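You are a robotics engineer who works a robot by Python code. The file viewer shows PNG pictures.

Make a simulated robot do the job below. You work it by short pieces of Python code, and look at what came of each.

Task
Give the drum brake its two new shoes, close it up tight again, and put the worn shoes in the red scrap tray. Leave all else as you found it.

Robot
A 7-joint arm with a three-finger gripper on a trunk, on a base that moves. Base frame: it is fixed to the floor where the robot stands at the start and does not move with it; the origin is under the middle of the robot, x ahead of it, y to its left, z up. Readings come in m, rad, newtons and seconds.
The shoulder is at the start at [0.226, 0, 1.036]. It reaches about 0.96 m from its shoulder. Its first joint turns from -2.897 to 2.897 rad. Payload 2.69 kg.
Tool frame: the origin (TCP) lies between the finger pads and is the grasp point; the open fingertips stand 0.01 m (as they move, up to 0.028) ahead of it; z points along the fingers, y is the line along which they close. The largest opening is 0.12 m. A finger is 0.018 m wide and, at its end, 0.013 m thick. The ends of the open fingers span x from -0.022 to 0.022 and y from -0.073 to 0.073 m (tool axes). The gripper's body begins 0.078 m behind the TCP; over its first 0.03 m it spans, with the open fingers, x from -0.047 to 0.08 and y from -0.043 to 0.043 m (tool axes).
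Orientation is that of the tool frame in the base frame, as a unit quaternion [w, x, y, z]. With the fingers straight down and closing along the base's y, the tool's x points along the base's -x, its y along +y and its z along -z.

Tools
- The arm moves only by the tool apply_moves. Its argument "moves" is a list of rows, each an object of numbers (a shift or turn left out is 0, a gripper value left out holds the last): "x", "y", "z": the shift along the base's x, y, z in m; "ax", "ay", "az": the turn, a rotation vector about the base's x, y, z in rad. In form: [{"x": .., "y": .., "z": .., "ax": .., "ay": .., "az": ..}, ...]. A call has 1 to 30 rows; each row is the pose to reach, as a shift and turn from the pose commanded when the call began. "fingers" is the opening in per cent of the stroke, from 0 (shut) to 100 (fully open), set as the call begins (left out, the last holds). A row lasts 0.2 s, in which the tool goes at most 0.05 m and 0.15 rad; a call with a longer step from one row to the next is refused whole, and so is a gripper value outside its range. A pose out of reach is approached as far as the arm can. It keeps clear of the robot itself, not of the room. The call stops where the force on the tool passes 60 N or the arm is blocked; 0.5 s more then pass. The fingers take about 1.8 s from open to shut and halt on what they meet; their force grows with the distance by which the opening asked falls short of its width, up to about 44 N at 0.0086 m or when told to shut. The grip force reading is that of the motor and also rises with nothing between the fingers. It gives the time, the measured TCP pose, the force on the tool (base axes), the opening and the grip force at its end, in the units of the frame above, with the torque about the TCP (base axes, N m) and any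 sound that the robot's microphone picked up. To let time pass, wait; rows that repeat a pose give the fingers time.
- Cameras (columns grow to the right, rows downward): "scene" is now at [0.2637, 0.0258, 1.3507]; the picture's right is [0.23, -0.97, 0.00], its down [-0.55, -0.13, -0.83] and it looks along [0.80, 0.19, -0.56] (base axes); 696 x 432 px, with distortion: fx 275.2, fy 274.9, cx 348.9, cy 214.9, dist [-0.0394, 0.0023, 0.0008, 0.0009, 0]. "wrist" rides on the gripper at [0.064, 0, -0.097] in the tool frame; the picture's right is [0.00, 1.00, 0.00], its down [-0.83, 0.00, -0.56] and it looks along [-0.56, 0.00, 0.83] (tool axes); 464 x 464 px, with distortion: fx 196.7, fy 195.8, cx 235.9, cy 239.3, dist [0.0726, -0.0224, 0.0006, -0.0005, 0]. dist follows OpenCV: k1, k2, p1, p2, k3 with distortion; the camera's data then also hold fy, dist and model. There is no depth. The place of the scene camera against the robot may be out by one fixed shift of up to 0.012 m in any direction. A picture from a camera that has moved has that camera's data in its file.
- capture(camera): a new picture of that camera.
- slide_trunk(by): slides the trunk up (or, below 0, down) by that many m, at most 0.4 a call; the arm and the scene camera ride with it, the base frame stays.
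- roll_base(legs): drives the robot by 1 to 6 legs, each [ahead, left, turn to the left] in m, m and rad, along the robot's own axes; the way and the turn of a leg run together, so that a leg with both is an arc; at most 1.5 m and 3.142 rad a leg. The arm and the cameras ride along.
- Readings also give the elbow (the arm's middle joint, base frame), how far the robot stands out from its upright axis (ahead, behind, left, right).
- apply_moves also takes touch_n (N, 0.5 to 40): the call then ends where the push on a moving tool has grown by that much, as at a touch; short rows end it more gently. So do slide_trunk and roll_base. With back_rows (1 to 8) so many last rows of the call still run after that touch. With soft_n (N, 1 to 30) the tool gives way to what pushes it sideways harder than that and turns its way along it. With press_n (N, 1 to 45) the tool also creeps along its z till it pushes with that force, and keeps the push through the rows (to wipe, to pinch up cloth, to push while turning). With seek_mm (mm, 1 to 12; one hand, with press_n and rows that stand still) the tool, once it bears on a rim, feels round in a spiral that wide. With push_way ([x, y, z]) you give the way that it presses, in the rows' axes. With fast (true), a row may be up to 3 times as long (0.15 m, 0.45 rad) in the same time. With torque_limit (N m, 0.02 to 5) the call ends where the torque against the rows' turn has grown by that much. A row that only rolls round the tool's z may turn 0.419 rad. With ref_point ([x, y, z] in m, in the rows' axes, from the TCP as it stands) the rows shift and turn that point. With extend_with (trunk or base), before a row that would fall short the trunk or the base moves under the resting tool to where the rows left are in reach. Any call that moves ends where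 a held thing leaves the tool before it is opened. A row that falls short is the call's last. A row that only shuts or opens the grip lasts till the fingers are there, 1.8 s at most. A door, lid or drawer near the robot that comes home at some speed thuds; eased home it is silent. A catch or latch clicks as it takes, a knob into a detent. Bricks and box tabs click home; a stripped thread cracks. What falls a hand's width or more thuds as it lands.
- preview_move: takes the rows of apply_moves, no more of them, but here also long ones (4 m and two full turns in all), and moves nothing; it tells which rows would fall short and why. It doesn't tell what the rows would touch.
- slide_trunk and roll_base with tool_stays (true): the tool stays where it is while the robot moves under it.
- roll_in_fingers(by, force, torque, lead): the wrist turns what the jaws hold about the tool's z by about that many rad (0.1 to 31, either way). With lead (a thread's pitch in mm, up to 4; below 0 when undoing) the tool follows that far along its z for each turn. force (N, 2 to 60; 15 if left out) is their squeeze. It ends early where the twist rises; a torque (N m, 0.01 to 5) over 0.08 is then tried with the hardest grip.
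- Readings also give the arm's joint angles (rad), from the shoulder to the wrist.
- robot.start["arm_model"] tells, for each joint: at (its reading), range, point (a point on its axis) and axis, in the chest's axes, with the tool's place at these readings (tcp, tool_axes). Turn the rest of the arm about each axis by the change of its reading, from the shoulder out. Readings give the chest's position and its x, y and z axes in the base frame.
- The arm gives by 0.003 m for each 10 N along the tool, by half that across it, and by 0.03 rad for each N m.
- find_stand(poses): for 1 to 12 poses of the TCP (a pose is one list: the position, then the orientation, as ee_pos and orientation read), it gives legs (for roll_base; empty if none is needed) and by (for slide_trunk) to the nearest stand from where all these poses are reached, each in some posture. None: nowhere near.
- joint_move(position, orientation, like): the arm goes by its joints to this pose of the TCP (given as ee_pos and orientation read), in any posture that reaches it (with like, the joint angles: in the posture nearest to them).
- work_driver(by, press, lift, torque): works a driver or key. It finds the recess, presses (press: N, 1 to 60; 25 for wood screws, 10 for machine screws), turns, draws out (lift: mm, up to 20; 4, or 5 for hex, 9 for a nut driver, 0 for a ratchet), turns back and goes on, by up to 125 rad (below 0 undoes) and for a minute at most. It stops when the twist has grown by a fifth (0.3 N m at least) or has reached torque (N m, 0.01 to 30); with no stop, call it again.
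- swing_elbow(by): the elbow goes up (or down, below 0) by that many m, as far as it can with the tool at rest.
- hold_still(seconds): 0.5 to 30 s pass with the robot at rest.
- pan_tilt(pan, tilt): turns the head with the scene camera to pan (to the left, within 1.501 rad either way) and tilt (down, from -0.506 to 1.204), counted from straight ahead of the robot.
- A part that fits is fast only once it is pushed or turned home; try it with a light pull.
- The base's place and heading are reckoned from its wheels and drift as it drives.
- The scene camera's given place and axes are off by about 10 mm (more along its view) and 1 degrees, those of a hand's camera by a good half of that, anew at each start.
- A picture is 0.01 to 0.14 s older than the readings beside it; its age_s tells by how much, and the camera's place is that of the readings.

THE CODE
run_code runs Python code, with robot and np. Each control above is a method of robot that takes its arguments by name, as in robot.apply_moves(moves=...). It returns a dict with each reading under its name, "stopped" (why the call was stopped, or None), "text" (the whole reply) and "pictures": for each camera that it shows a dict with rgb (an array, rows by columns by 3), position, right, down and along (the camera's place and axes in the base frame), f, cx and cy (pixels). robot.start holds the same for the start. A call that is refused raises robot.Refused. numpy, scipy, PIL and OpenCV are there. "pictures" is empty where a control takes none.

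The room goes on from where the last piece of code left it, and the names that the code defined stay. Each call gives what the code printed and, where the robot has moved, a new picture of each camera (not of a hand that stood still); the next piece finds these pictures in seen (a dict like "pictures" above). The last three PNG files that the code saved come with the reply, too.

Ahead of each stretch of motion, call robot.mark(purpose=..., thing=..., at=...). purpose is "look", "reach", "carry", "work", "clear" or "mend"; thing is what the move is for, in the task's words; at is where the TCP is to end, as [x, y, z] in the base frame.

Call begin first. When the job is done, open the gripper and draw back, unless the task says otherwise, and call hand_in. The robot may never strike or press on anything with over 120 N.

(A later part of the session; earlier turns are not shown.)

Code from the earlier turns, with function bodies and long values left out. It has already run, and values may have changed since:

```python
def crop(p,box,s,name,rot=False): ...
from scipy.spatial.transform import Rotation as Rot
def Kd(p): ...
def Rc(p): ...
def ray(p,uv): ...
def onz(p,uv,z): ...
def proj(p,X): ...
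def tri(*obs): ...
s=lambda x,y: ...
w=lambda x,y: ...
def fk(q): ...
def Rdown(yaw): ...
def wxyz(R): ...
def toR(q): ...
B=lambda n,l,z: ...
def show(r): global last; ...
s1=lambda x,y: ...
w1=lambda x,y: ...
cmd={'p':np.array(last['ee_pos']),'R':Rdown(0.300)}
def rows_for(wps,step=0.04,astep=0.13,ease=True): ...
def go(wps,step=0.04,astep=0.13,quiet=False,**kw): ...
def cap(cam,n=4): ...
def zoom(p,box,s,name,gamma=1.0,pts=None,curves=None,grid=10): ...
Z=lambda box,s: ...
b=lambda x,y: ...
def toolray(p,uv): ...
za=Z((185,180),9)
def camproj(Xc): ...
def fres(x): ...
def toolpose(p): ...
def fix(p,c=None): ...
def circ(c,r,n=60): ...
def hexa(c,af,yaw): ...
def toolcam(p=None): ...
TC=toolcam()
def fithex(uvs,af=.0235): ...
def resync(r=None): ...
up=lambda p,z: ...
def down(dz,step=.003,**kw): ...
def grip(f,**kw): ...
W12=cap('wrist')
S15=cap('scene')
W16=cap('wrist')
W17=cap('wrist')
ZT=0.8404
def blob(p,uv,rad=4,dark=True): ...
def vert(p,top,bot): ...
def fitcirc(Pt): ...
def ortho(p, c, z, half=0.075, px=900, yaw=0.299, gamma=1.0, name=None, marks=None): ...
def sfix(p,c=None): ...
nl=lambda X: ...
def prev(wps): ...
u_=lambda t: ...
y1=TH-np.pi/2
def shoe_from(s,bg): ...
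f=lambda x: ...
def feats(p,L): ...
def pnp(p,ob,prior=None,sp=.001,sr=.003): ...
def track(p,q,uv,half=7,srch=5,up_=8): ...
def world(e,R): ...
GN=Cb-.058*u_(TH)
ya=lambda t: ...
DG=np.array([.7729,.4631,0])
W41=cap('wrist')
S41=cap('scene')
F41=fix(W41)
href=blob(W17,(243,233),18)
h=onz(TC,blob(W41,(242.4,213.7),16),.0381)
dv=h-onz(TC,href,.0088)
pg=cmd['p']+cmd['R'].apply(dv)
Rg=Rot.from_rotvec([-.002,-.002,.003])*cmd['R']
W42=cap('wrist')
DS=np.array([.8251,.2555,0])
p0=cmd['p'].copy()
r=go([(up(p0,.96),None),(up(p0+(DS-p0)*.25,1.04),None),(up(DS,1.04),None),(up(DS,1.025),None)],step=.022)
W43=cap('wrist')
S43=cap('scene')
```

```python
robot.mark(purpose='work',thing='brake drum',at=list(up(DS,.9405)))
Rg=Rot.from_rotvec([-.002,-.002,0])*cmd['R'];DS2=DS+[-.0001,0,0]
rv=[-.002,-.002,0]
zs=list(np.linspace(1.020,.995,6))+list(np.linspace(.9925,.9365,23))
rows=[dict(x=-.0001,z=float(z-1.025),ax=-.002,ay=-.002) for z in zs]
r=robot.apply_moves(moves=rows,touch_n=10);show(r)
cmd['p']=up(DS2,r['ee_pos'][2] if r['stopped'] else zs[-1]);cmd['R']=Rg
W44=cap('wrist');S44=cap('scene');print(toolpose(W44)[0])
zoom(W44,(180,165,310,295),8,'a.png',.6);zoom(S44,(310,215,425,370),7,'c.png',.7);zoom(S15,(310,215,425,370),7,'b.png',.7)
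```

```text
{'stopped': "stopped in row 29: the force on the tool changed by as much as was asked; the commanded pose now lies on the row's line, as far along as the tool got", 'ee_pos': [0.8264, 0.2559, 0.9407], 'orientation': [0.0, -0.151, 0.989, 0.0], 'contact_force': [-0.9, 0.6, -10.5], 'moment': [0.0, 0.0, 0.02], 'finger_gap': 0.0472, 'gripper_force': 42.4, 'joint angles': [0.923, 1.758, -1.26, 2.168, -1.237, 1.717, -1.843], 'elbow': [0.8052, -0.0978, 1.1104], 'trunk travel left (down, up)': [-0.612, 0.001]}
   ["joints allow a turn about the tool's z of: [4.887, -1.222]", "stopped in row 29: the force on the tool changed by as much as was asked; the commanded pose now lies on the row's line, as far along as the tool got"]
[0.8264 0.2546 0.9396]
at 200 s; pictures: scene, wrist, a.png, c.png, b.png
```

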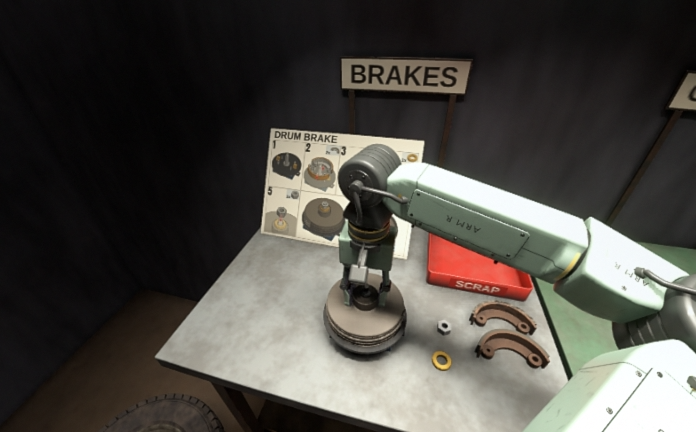

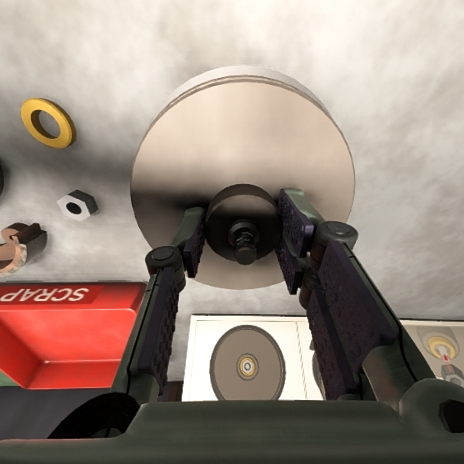

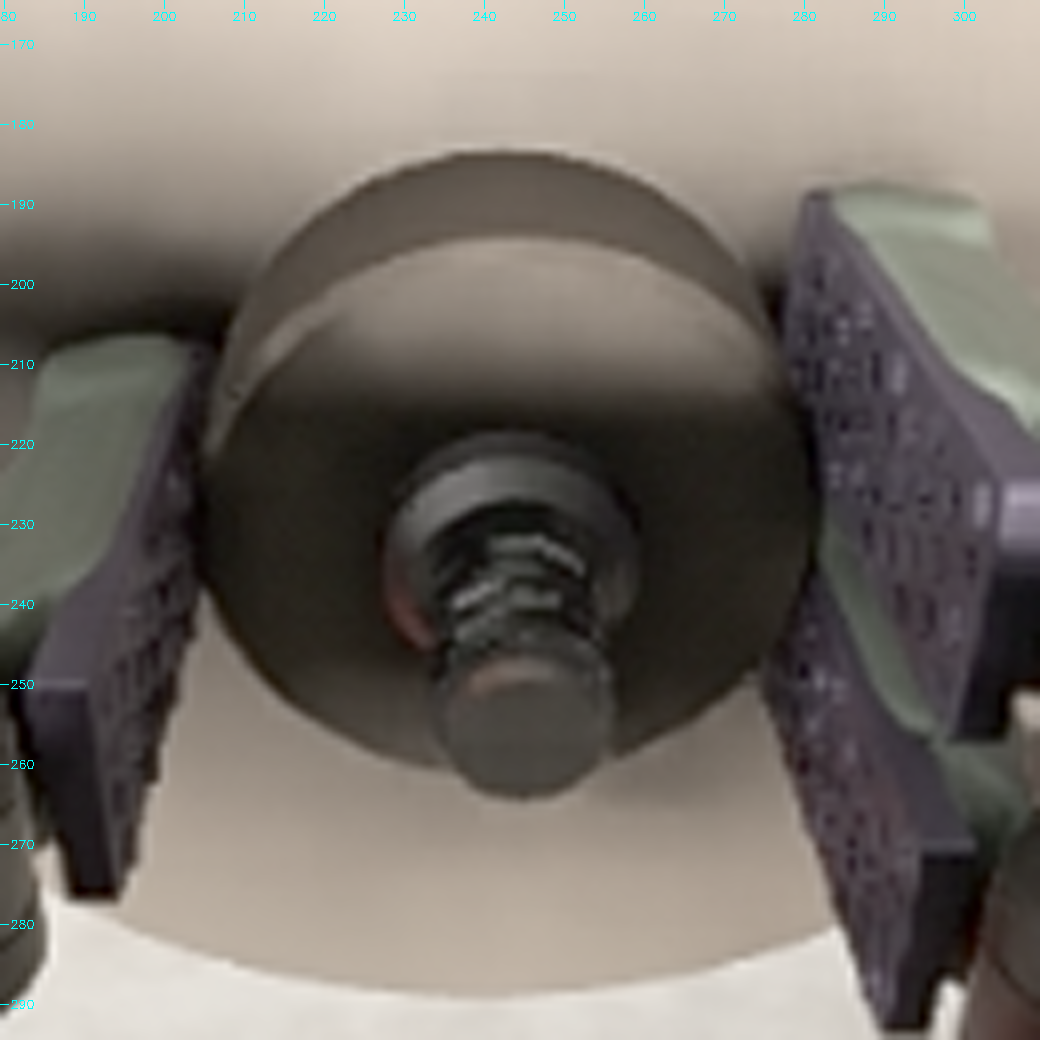

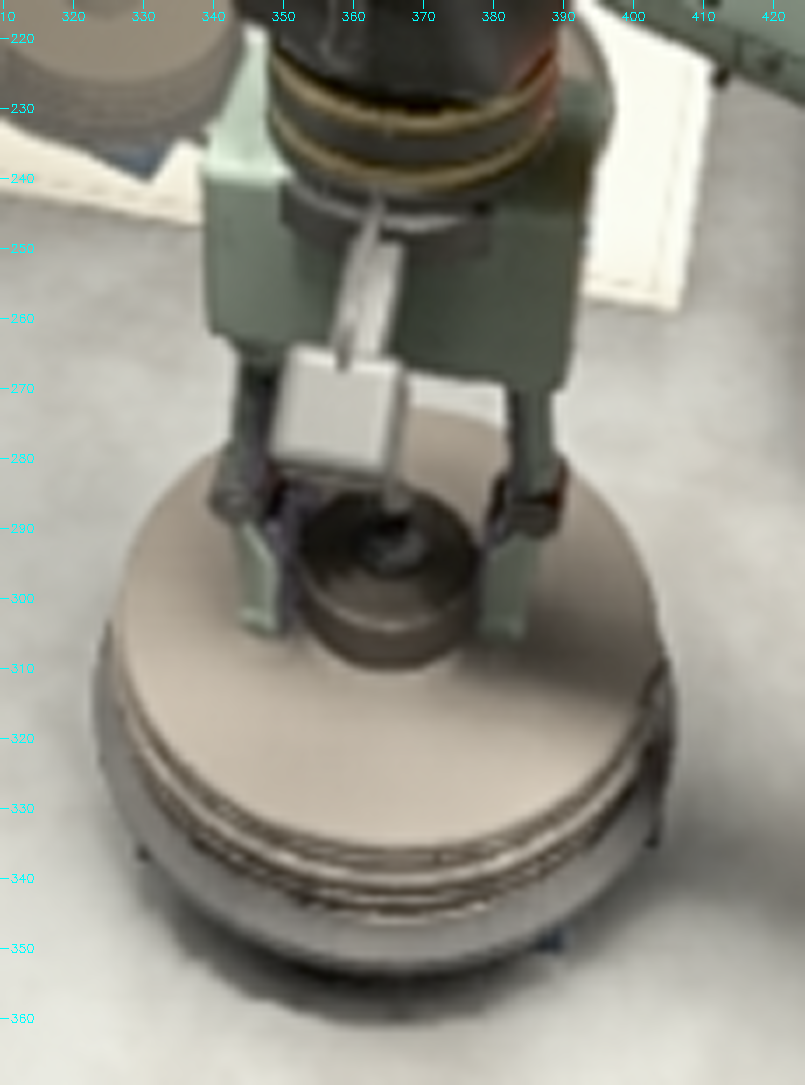

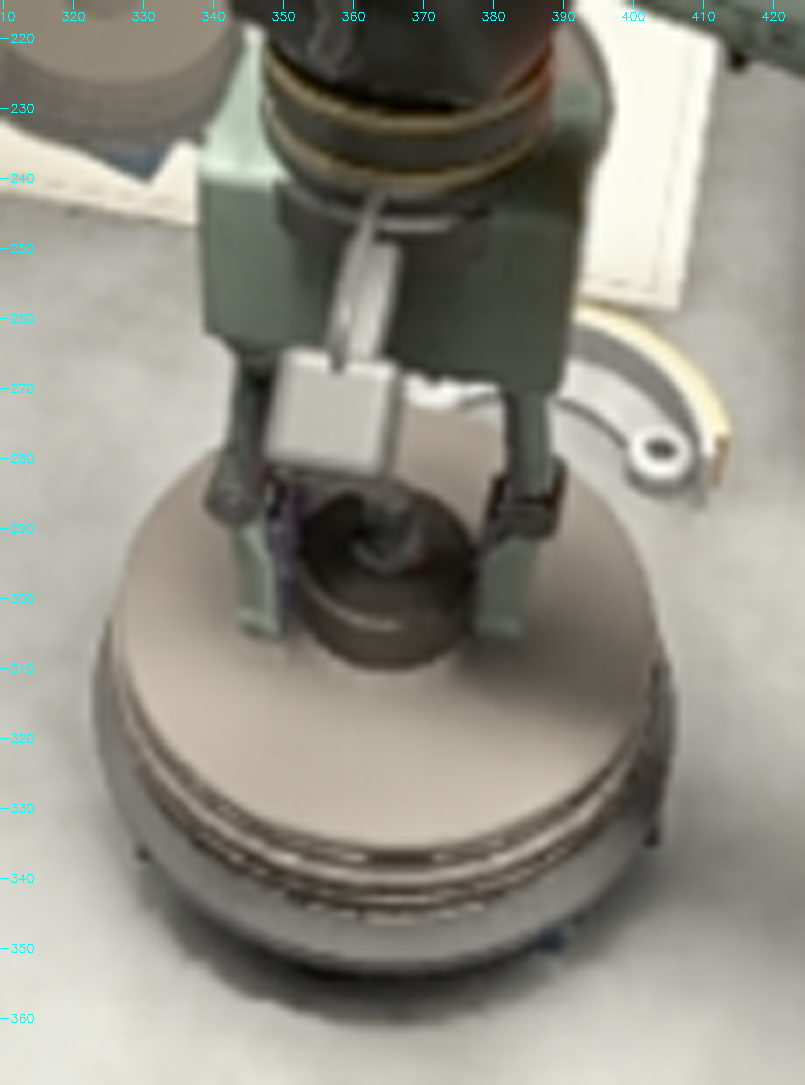

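```python
cmd['p'][2]=.9400
robot.mark(purpose='clear',thing='brake drum',at=list(up(DS,1.0)))
grip(46)
WW=np.array([.8236,.0963,0])
robot.mark(purpose='reach',thing='washer of the drum brake',at=list(up(WW,.8695)))
r=go([(up(DS,1.006),None),(up(DS+(WW-DS)*.75,0.99),None),(up(WW,0.93),None),(up(WW,0.888),None)],step=.03)
W45=cap('wrist');S45=cap('scene');print(toolpose(W45)[0])
zoom(W45,(185,165,305,285),9,'a.png',.7,curves=[proj(TC,circ([0,0,.0415],.017)),proj(TC,circ([0,0,.0415],.0095))]);zoom(S45,(315,260,415,360),10,'c.png',.9)
```

```text
{'stopped': None, 'ee_pos': [0.8261, 0.2556, 0.9402], 'orientation': [0.0, -0.15, 0.989, 0.001], 'contact_force': [-0.1, -0.2, -0.5], 'moment': [-0.01, -0.03, -0.01], 'finger_gap': 0.0559, 'gripper_force': 0.1, 'joint angles': [0.925, 1.758, -1.26, 2.169, -1.239, 1.716, -1.841], 'elbow': [0.8014, -0.0995, 1.1113], 'trunk travel left (down, up)': [-0.612, 0.001]}
   ['mean force: [0.25, 0.17, -3.09]', "joints allow a turn about the tool's z of: [4.887, -1.222]"]
{'stopped': None, 'ee_pos': [0.8257, 0.0963, 0.8869], 'orientation': [0.0, -0.151, 0.989, 0.0], 'contact_force': [0.0, 0.4, 0.1], 'moment': [-0.02, -0.02, 0.02], 'finger_gap': 0.0559, 'gripper_force': 0.1, 'joint angles': [1.449, 1.723, -1.353, 2.354, -1.309, 1.618, -2.213], 'elbow': [0.6756, -0.2328, 1.098], 'trunk travel left (down, up)': [-0.612, 0.001]}
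   ["joints allow a turn about the tool's z of: [1.92, -0.873]"]
  err [ 0.0021  0.     -0.0011] [0.004 0.004 0.   ]
[0.8262 0.0953 0.8879]
at 203 s; pictures: scene, wrist, a.png, c.png
```

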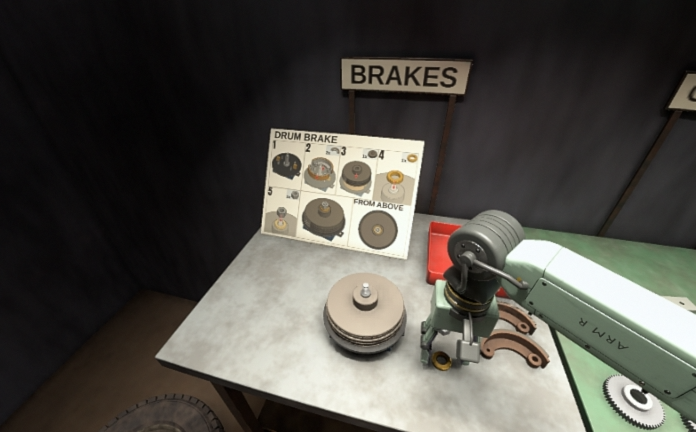

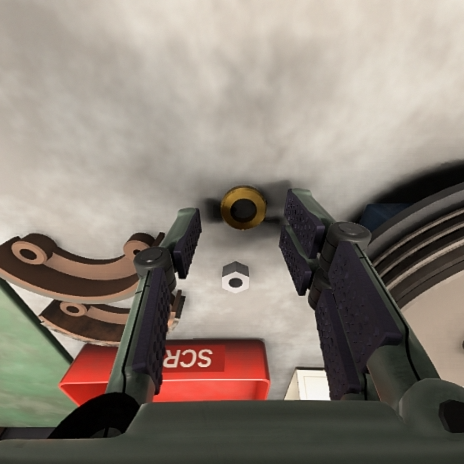

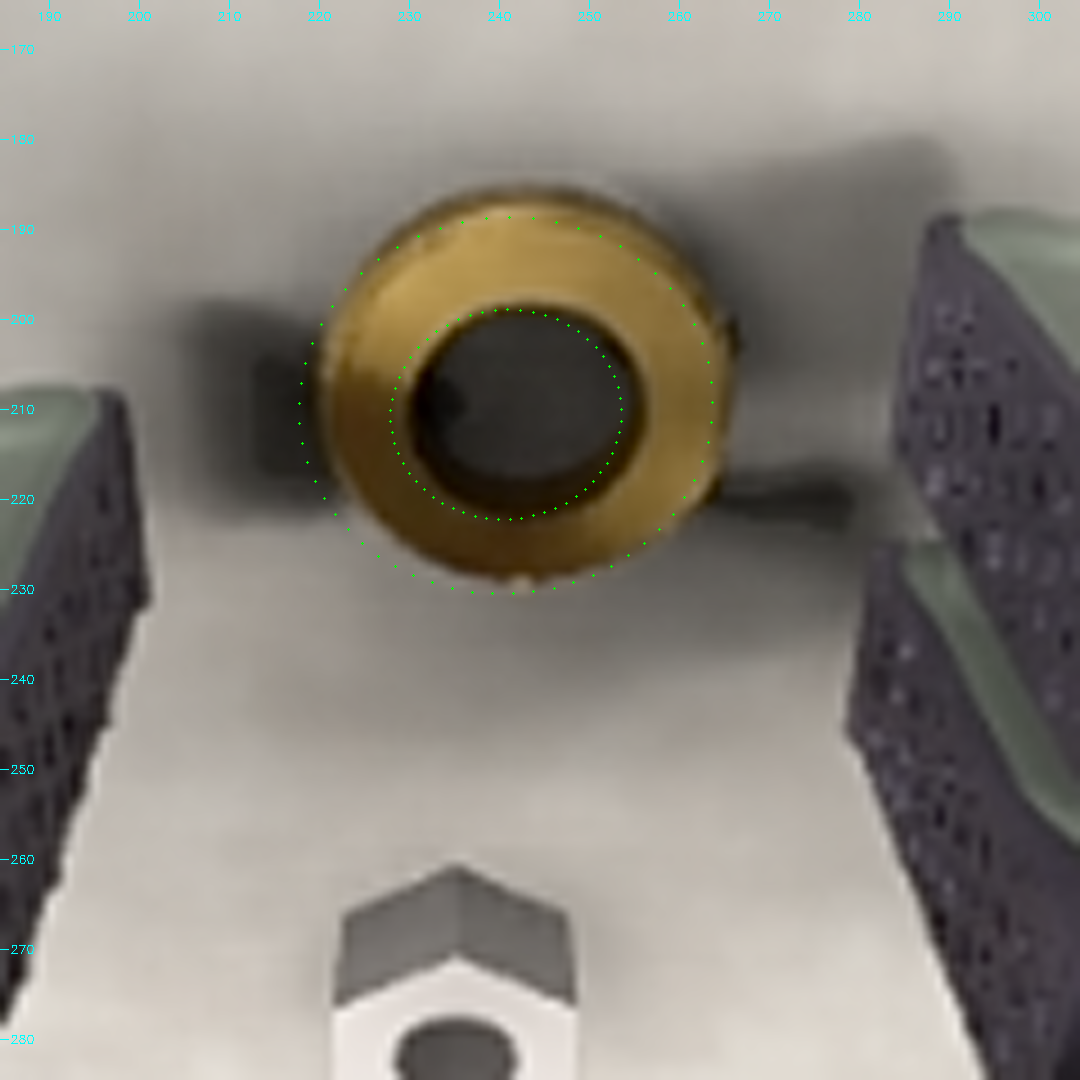

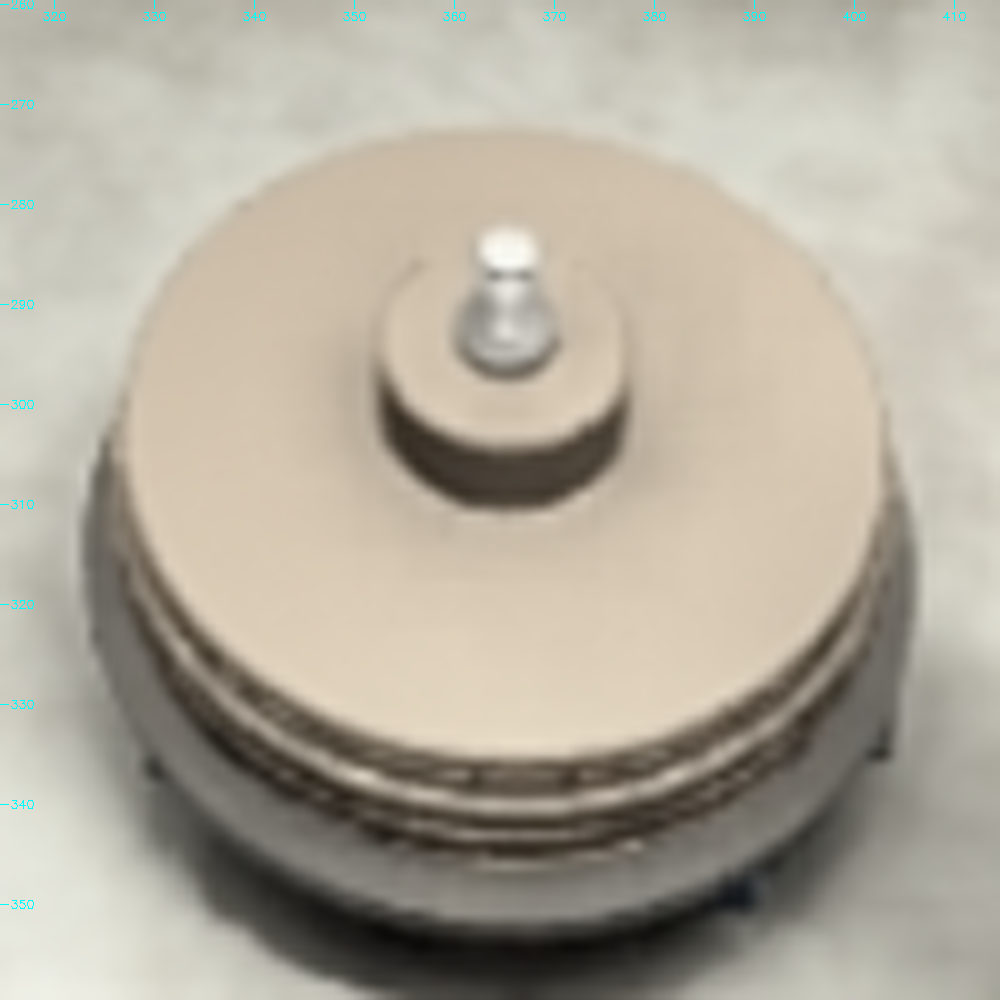

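```python
cmd['p']=cmd['p']+[.0014,-.0004,-.0003];cmd['R']=Rdown(.303)
pg=cmd['p']+cmd['R'].apply([.0003,.0012,0])
r=go([(up(pg,.882),None),(up(pg,.8693),None)],step=.004,touch_n=3,fingers=35)
r=robot.apply_moves(moves=[{}]*3,fingers=22);show(r)
W46=cap('wrist');print(toolpose(W46)[0])
zoom(W46,(185,175,305,295),9,'a.png',.7)
print(blob(W46,(242,225),17),blob(W12,(242,225),17))
```

```text
{'stopped': None, 'ee_pos': [0.8253, 0.0974, 0.8689], 'orientation': [0.0, -0.151, 0.989, 0.0], 'contact_force': [0.9, -0.6, -0.1], 'moment': [0.01, -0.03, -0.01], 'finger_gap': 0.0418, 'gripper_force': 0.0, 'joint angles': [1.447, 1.703, -1.4, 2.374, -1.356, 1.595, -2.201], 'elbow': [0.6741, -0.2322, 1.0904], 'trunk travel left (down, up)': [-0.612, 0.001]}
   ["joints allow a turn about the tool's z of: [2.443, -0.873]"]
  err [ 0.0009  0.0004 -0.0004] [0. 0. 0.]
{'stopped': None, 'ee_pos': [0.8252, 0.0974, 0.8688], 'orientation': [0.0, -0.151, 0.989, 0.0], 'contact_force': [-0.3, -0.4, -0.3], 'moment': [0.03, -0.02, 0.0], 'finger_gap': 0.033, 'gripper_force': 25.9, 'joint angles': [1.447, 1.703, -1.4, 2.374, -1.356, 1.595, -2.201], 'elbow': [0.6741, -0.2322, 1.0904], 'trunk travel left (down, up)': [-0.612, 0.001]}
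   ['mean force: [-0.07, 0.02, -0.26]', "joints allow a turn about the tool's z of: [2.443, -0.873]"]
[0.8237 0.0972 0.8689]
[241.2039 224.4999] [241.0539 225.4008]
at 206 s; pictures: scene, wrist, a.png
```

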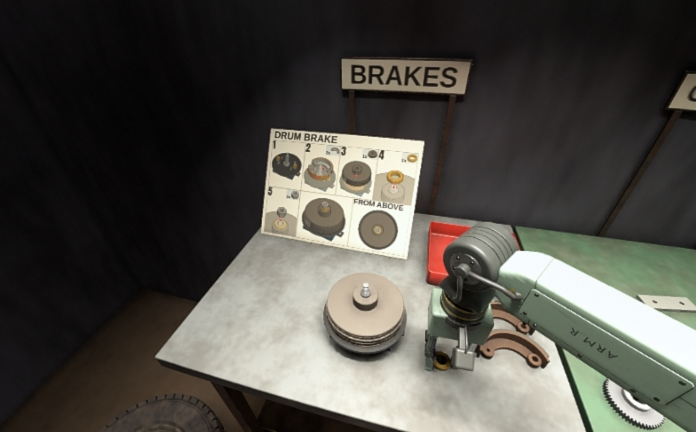

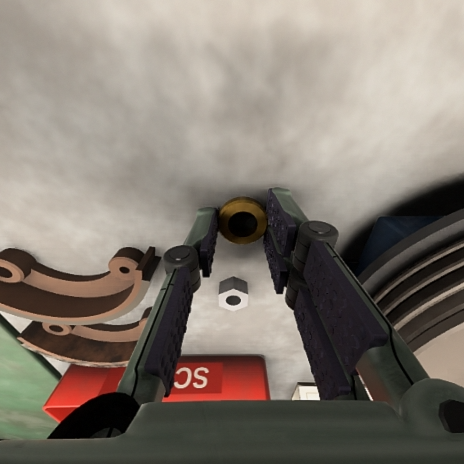

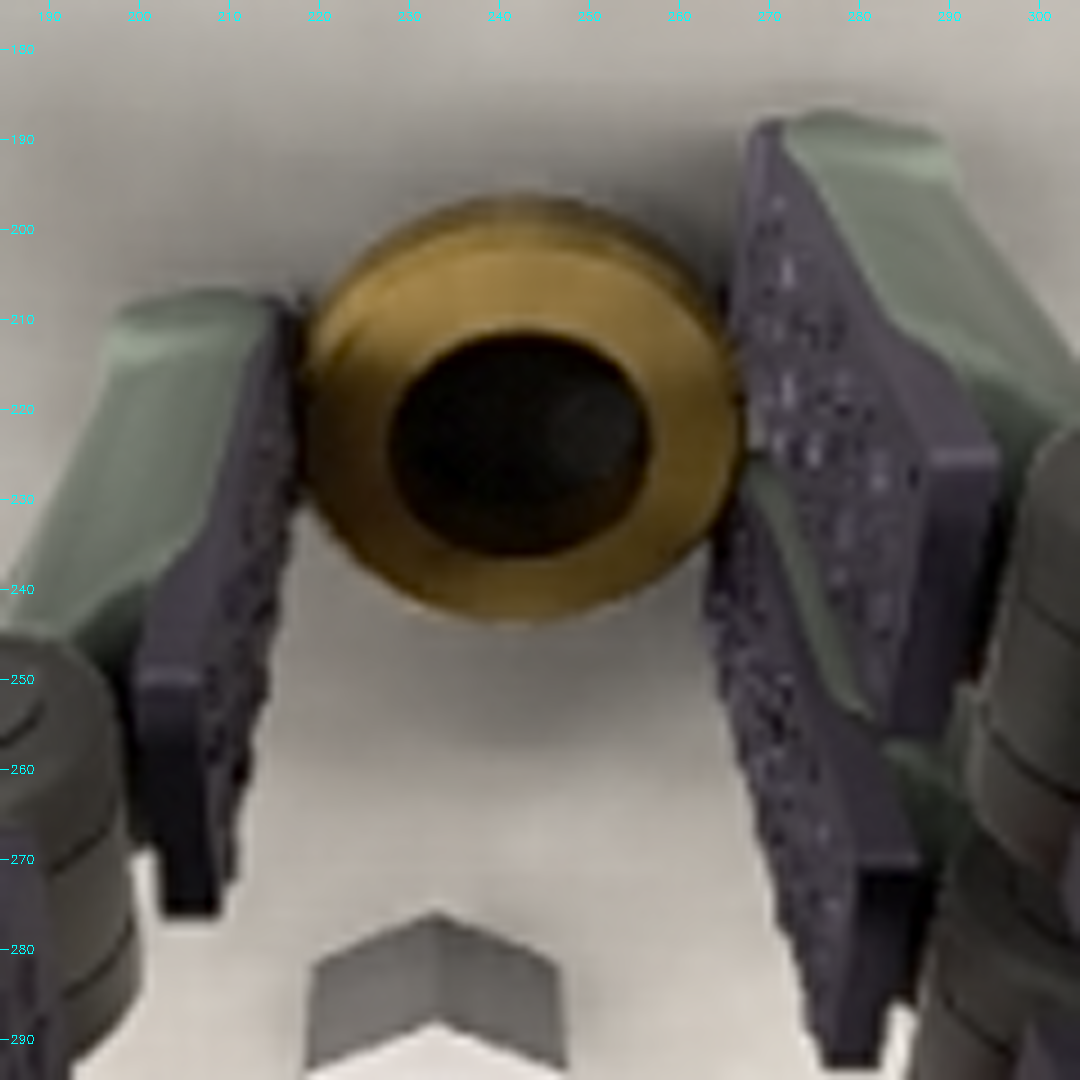

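```python
WS=np.array([.8244,.2553,0]);p0=cmd['p'].copy()
robot.mark(purpose='carry',thing='washer of the drum brake',at=list(up(WS,.960)))
r=go([(up(p0,0.94),None),(up(p0+(WS-p0)*.35,1.0),None),(up(WS,1.008),None),(up(WS,0.99),None)],step=.03)
r=down(.020,step=.004,touch_n=3)
W47=cap('wrist');print(toolpose(W47)[0])
zoom(W47,(185,175,305,295),9,'a.png',.55,curves=[proj(TC,circ([.0006,.0006,.97-.9545],.005)),proj(TC,circ([.0006,.0006,.97-.9115],.0237)),proj(TC,circ([.0006,.0006,.0226],.0095))])
```

```text
{'stopped': None, 'ee_pos': [0.8238, 0.2567, 0.9897], 'orientation': [0.002, -0.151, 0.989, -0.001], 'contact_force': [-0.3, 0.2, -0.8], 'moment': [-0.02, 0.0, 0.0], 'finger_gap': 0.033, 'gripper_force': 25.1, 'joint angles': [0.963, 1.944, -1.222, 2.107, -1.077, 1.66, -1.908], 'elbow': [0.7794, -0.0997, 1.18], 'trunk travel left (down, up)': [-0.612, 0.001]}
   ["joints allow a turn about the tool's z of: [4.887, -1.222]"]
  err [-0.0006  0.0014 -0.0003] [-0.0014 -0.0043  0.    ]
{'stopped': None, 'ee_pos': [0.8237, 0.2563, 0.9704], 'orientation': [0.001, -0.151, 0.989, -0.002], 'contact_force': [1.0, -0.3, -1.4], 'moment': [0.04, -0.04, 0.02], 'finger_gap': 0.033, 'gripper_force': 25.1, 'joint angles': [0.965, 1.922, -1.257, 2.135, -1.112, 1.634, -1.899], 'elbow': [0.7838, -0.1012, 1.1666], 'trunk travel left (down, up)': [-0.612, 0.001]}
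   ["joints allow a turn about the tool's z of: [4.887, -1.222]"]
[0.8245 0.2557 0.9705]
at 210 s; pictures: scene, wrist, a.png
```

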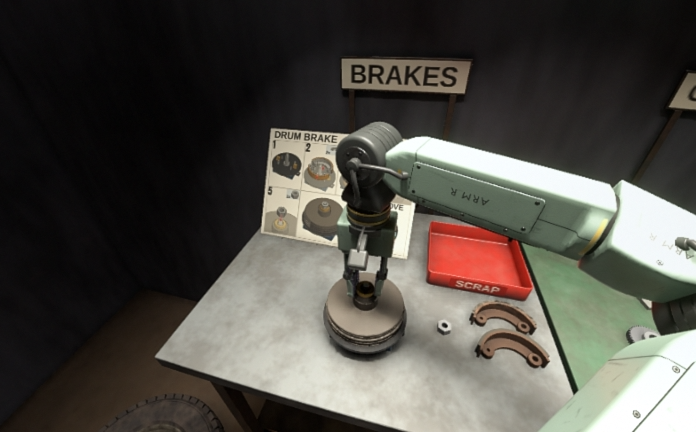

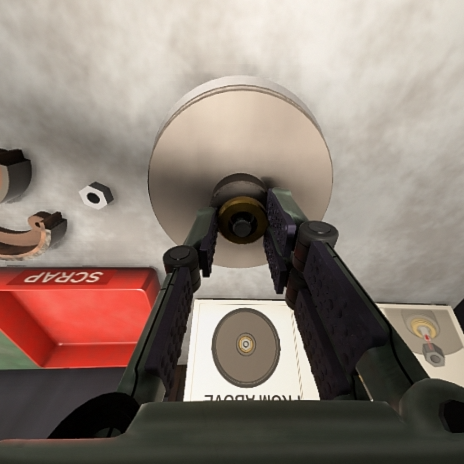

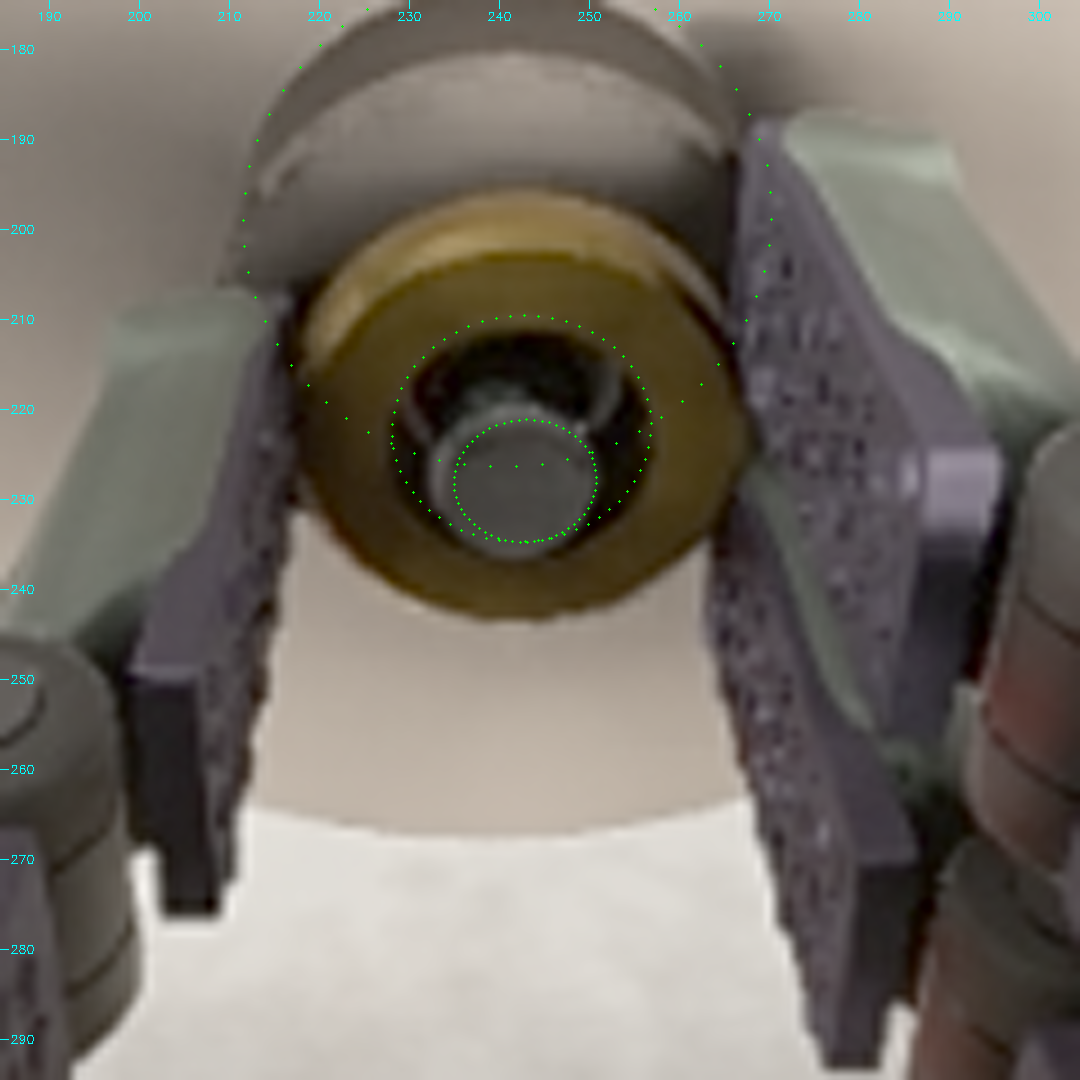

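```python
print('ref',onz(TC,za(522,455),.0226),onz(TC,za(524,562),.006),'now',onz(TC,za(520,443),.0226),onz(TC,za(514,491),.0158))
pg=cmd['p']+cmd['R'].apply([-.0001,-.0006,0]);z0=cmd['p'][2]
rows=[dict(x=float(pg[0]-cmd['p'][0]),y=float(pg[1]-cmd['p'][1]),z=-.0015*(i+1)) for i in range(9)]
r=robot.apply_moves(moves=rows,touch_n=5);show(r);cmd['p']=up(pg,r['ee_pos'][2] if r['stopped'] else z0-.0135)
W48=cap('wrist');print(toolpose(W48)[0])
zoom(W48,(185,175,305,295),9,'a.png',.5)
```

```text
ref [-0.0052  0.0008  0.0226] [-0.0036  0.0003  0.006 ] now [-0.0041  0.0006  0.0226] [-0.0041 -0.0001  0.0158]
{'stopped': "stopped in row 9: the force on the tool changed by as much as was asked; the commanded pose now lies on the row's line, as far along as the tool got", 'ee_pos': [0.8237, 0.2545, 0.9605], 'orientation': [0.002, -0.151, 0.989, -0.001], 'contact_force': [0.1, -0.1, 0.3], 'moment': [0.03, 0.02, -0.06], 'finger_gap': 0.033, 'gripper_force': 26.0, 'joint angles': [0.965, 1.909, -1.276, 2.149, -1.133, 1.621, -1.897], 'elbow': [0.7839, -0.1013, 1.1654], 'trunk travel left (down, up)': [-0.612, 0.002]}
   ["joints allow a turn about the tool's z of: [4.887, -1.222]", "stopped in row 9: the force on the tool changed by as much as was asked; the commanded pose now lies on the row's line, as far along as the tool got"]
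[0.8241 0.2562 0.9596]
at 212 s; pictures: scene, wrist, a.png
```

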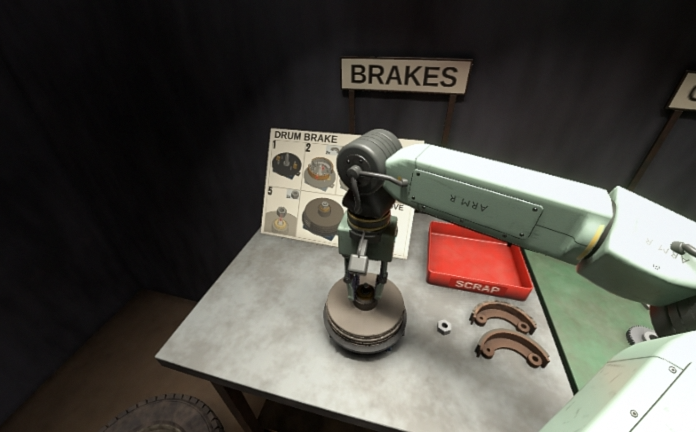

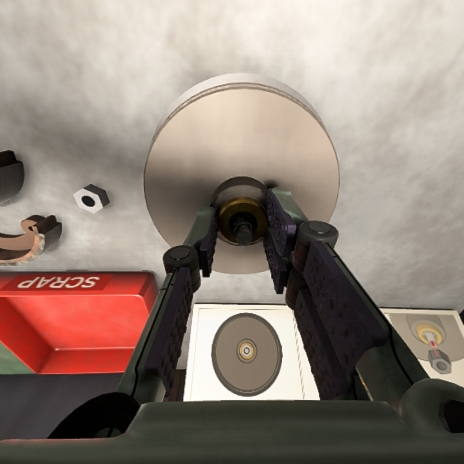

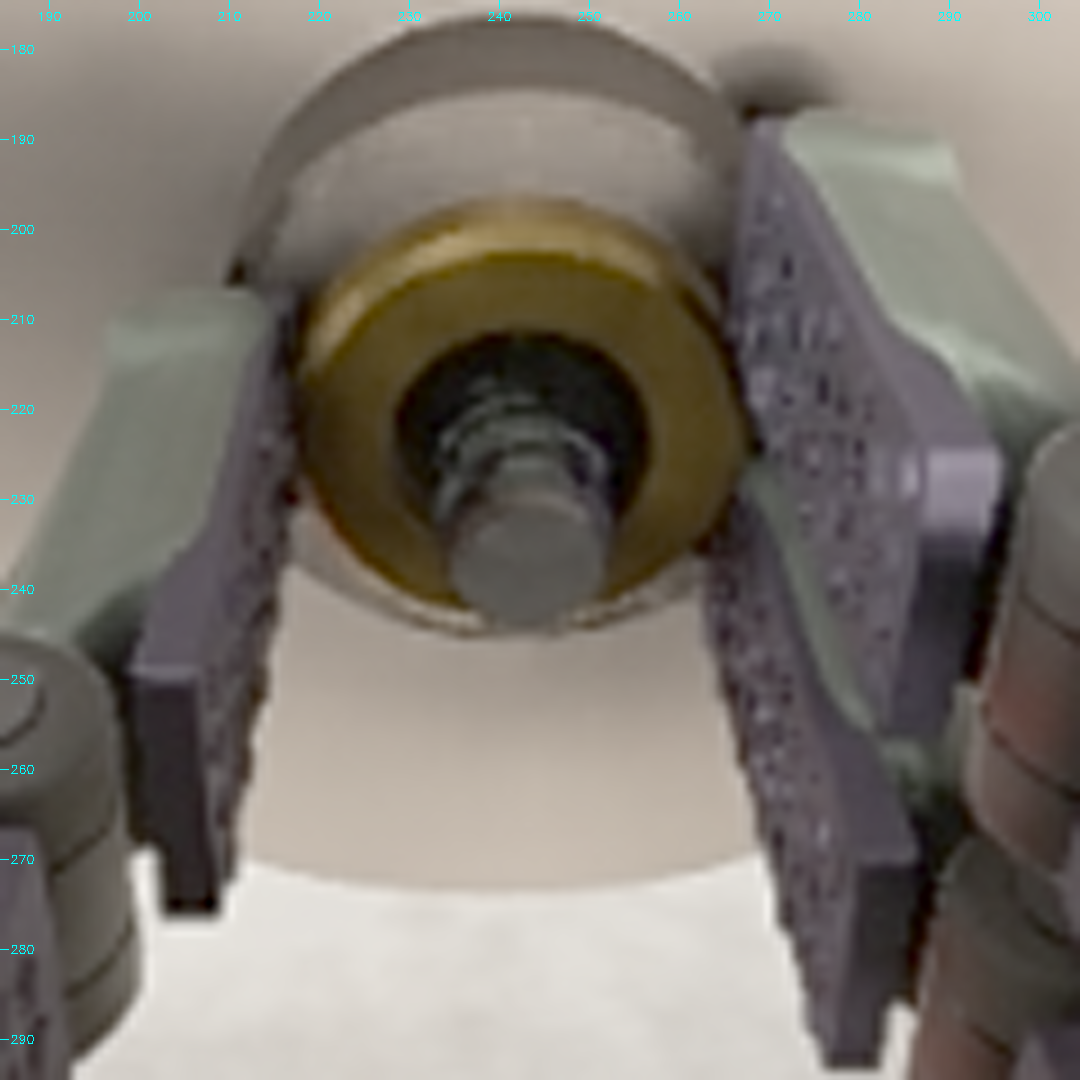

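```python
zw=Z((185,175),9);cmd['p'][2]=.9600;SPC=cmd['p'].copy()
print('spindle in tool',onz(TC,zw(529,563),.0055))
robot.mark(purpose='clear',thing='washer of the drum brake',at=list(up(WS,1.0)))
grip(35)
NW=np.array([.8917,.1124,0]);p0=cmd['p'].copy()
robot.mark(purpose='reach',thing='hub nut of the drum brake',at=list(up(NW,.8725)))
r=go([(up(p0,1.006),None),(up(p0+(NW-p0)*.75,0.99),None),(up(NW,0.93),None),(up(NW,0.892),None)],step=.03)
W49=cap('wrist');S49=cap('scene');print(toolpose(W49)[0])
zoom(W49,(185,175,305,295),9,'a.png',.7,curves=[proj(TC,hexa([0,0,.892-ZT-.016],.024,0))]);zoom(S49,(325,250,410,335),11,'c.png',.8)
```

```text
spindle in tool [0.0003 0.0005 0.0055]
{'stopped': None, 'ee_pos': [0.8237, 0.2545, 0.9605], 'orientation': [0.002, -0.151, 0.989, -0.001], 'contact_force': [-0.5, -1.0, 0.7], 'moment': [-0.02, -0.01, 0.0], 'finger_gap': 0.0418, 'gripper_force': 0.0, 'joint angles': [0.965, 1.909, -1.276, 2.149, -1.133, 1.621, -1.897], 'elbow': [0.7839, -0.1013, 1.1654], 'trunk travel left (down, up)': [-0.612, 0.002]}
   ['mean force: [0.54, 0.07, -0.19]', "joints allow a turn about the tool's z of: [4.887, -1.222]"]
{'stopped': None, 'ee_pos': [0.8905, 0.1128, 0.8937], 'orientation': [0.001, -0.151, 0.989, -0.002], 'contact_force': [0.9, -0.3, 0.4], 'moment': [-0.02, -0.01, 0.01], 'finger_gap': 0.0418, 'gripper_force': 0.1, 'joint angles': [1.3, 1.693, -1.37, 2.149, -1.361, 1.67, -2.271], 'elbow': [0.7178, -0.2017, 1.0852], 'trunk travel left (down, up)': [-0.612, 0.002]}
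   ["joints allow a turn about the tool's z of: [2.967, -0.698]"]
  err [-0.0012  0.0004  0.0017] [-0.0037 -0.0026  0.    ]
[0.8903 0.1117 0.8914]
at 215 s; pictures: scene, wrist, a.png, c.png
```

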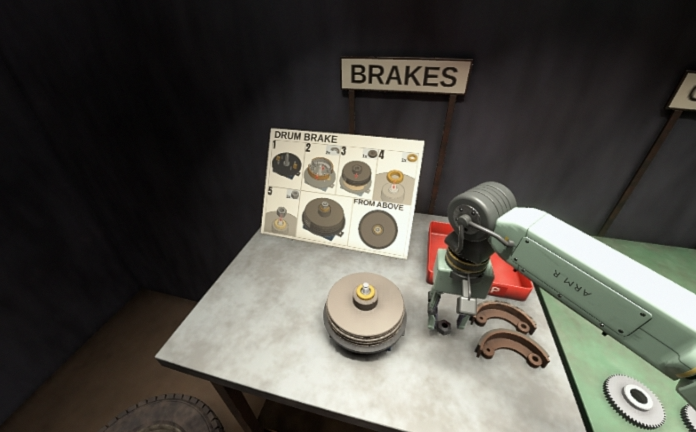

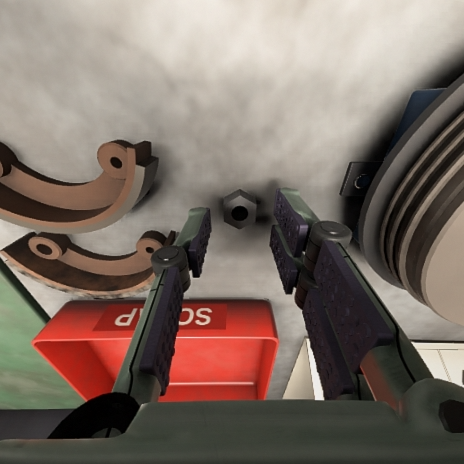

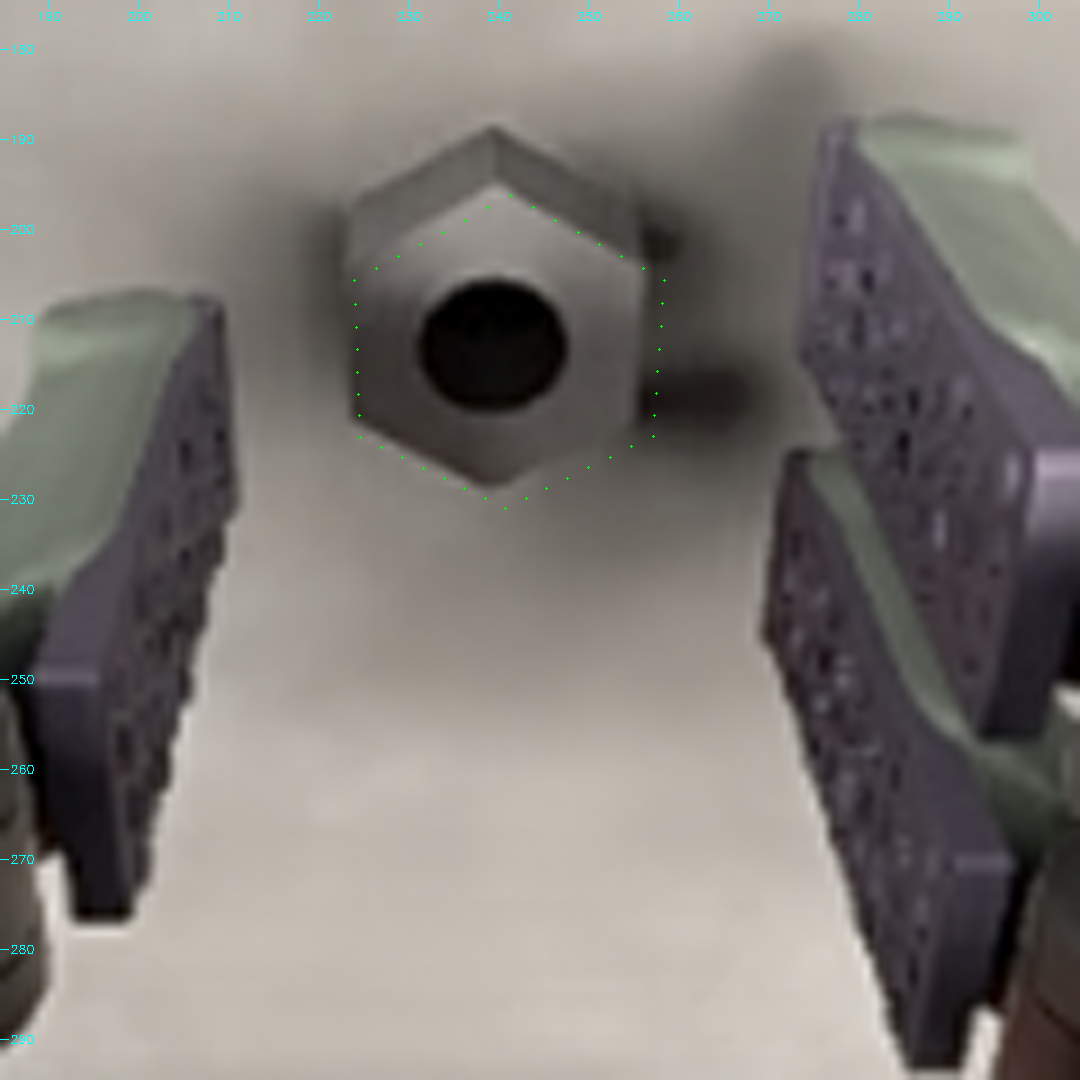

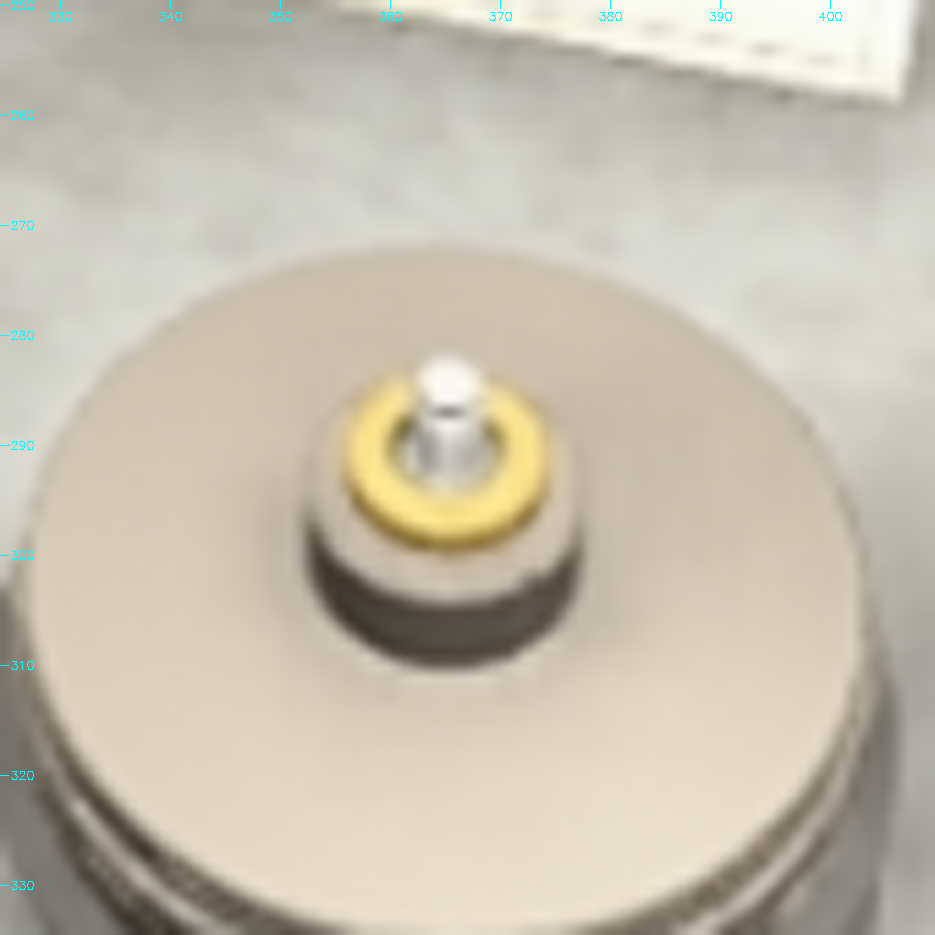

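```python
hn=onz(TC,blob(W49,zw(493,346),10),.0358);print(hn)
pg=cmd['p']+cmd['R'].apply([hn[0],hn[1]-.0002,0]);Rg=Rot.from_rotvec([.002,.002,0])*cmd['R']
r=go([(up(pg,.886),Rg),(up(pg,.8733),None)],step=.004,touch_n=3)
if r['stopped'] is None: r=grip(0)
W50=cap('wrist');print(toolpose(W50)[0])
hn=onz(TC,blob(W50,(241.5,226),11),.0169);print(hn)
zoom(W50,(185,175,305,295),9,'a.png',.7,curves=[proj(TC,hexa(hn,.024,0)),proj(TC,hexa(hn+[0,0,.016],.024,0))])
```

```text
[ 0.001  -0.0014  0.0358]
{'stopped': None, 'ee_pos': [0.8906, 0.1104, 0.8748], 'orientation': [0.001, -0.151, 0.989, -0.002], 'contact_force': [-0.4, -0.4, 0.5], 'moment': [0.01, -0.05, 0.02], 'finger_gap': 0.0418, 'gripper_force': 0.2, 'joint angles': [1.309, 1.67, -1.41, 2.162, -1.401, 1.649, -2.272], 'elbow': [0.7208, -0.2043, 1.0761], 'trunk travel left (down, up)': [-0.612, 0.002]}
   ["joints allow a turn about the tool's z of: [3.665, -0.698]"]
  err [-0.0006 -0.0002  0.0015] [-0.0057 -0.0046  0.    ]
{'stopped': None, 'ee_pos': [0.8905, 0.1105, 0.8748], 'orientation': [0.002, -0.151, 0.989, -0.001], 'contact_force': [0.1, -0.7, 0.0], 'moment': [0.01, 0.02, 0.04], 'finger_gap': 0.0241, 'gripper_force': 44.2, 'joint angles': [1.309, 1.67, -1.41, 2.164, -1.401, 1.649, -2.272], 'elbow': [0.7208, -0.2043, 1.0761], 'trunk travel left (down, up)': [-0.612, 0.002]}
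   ['mean force: [-0.14, 0.04, -0.1]', "joints allow a turn about the tool's z of: [3.665, -0.698]"]
[0.8891 0.1109 0.8738]
[ 0.0009 -0.0006  0.0169]
at 218 s; pictures: scene, wrist, a.png
```

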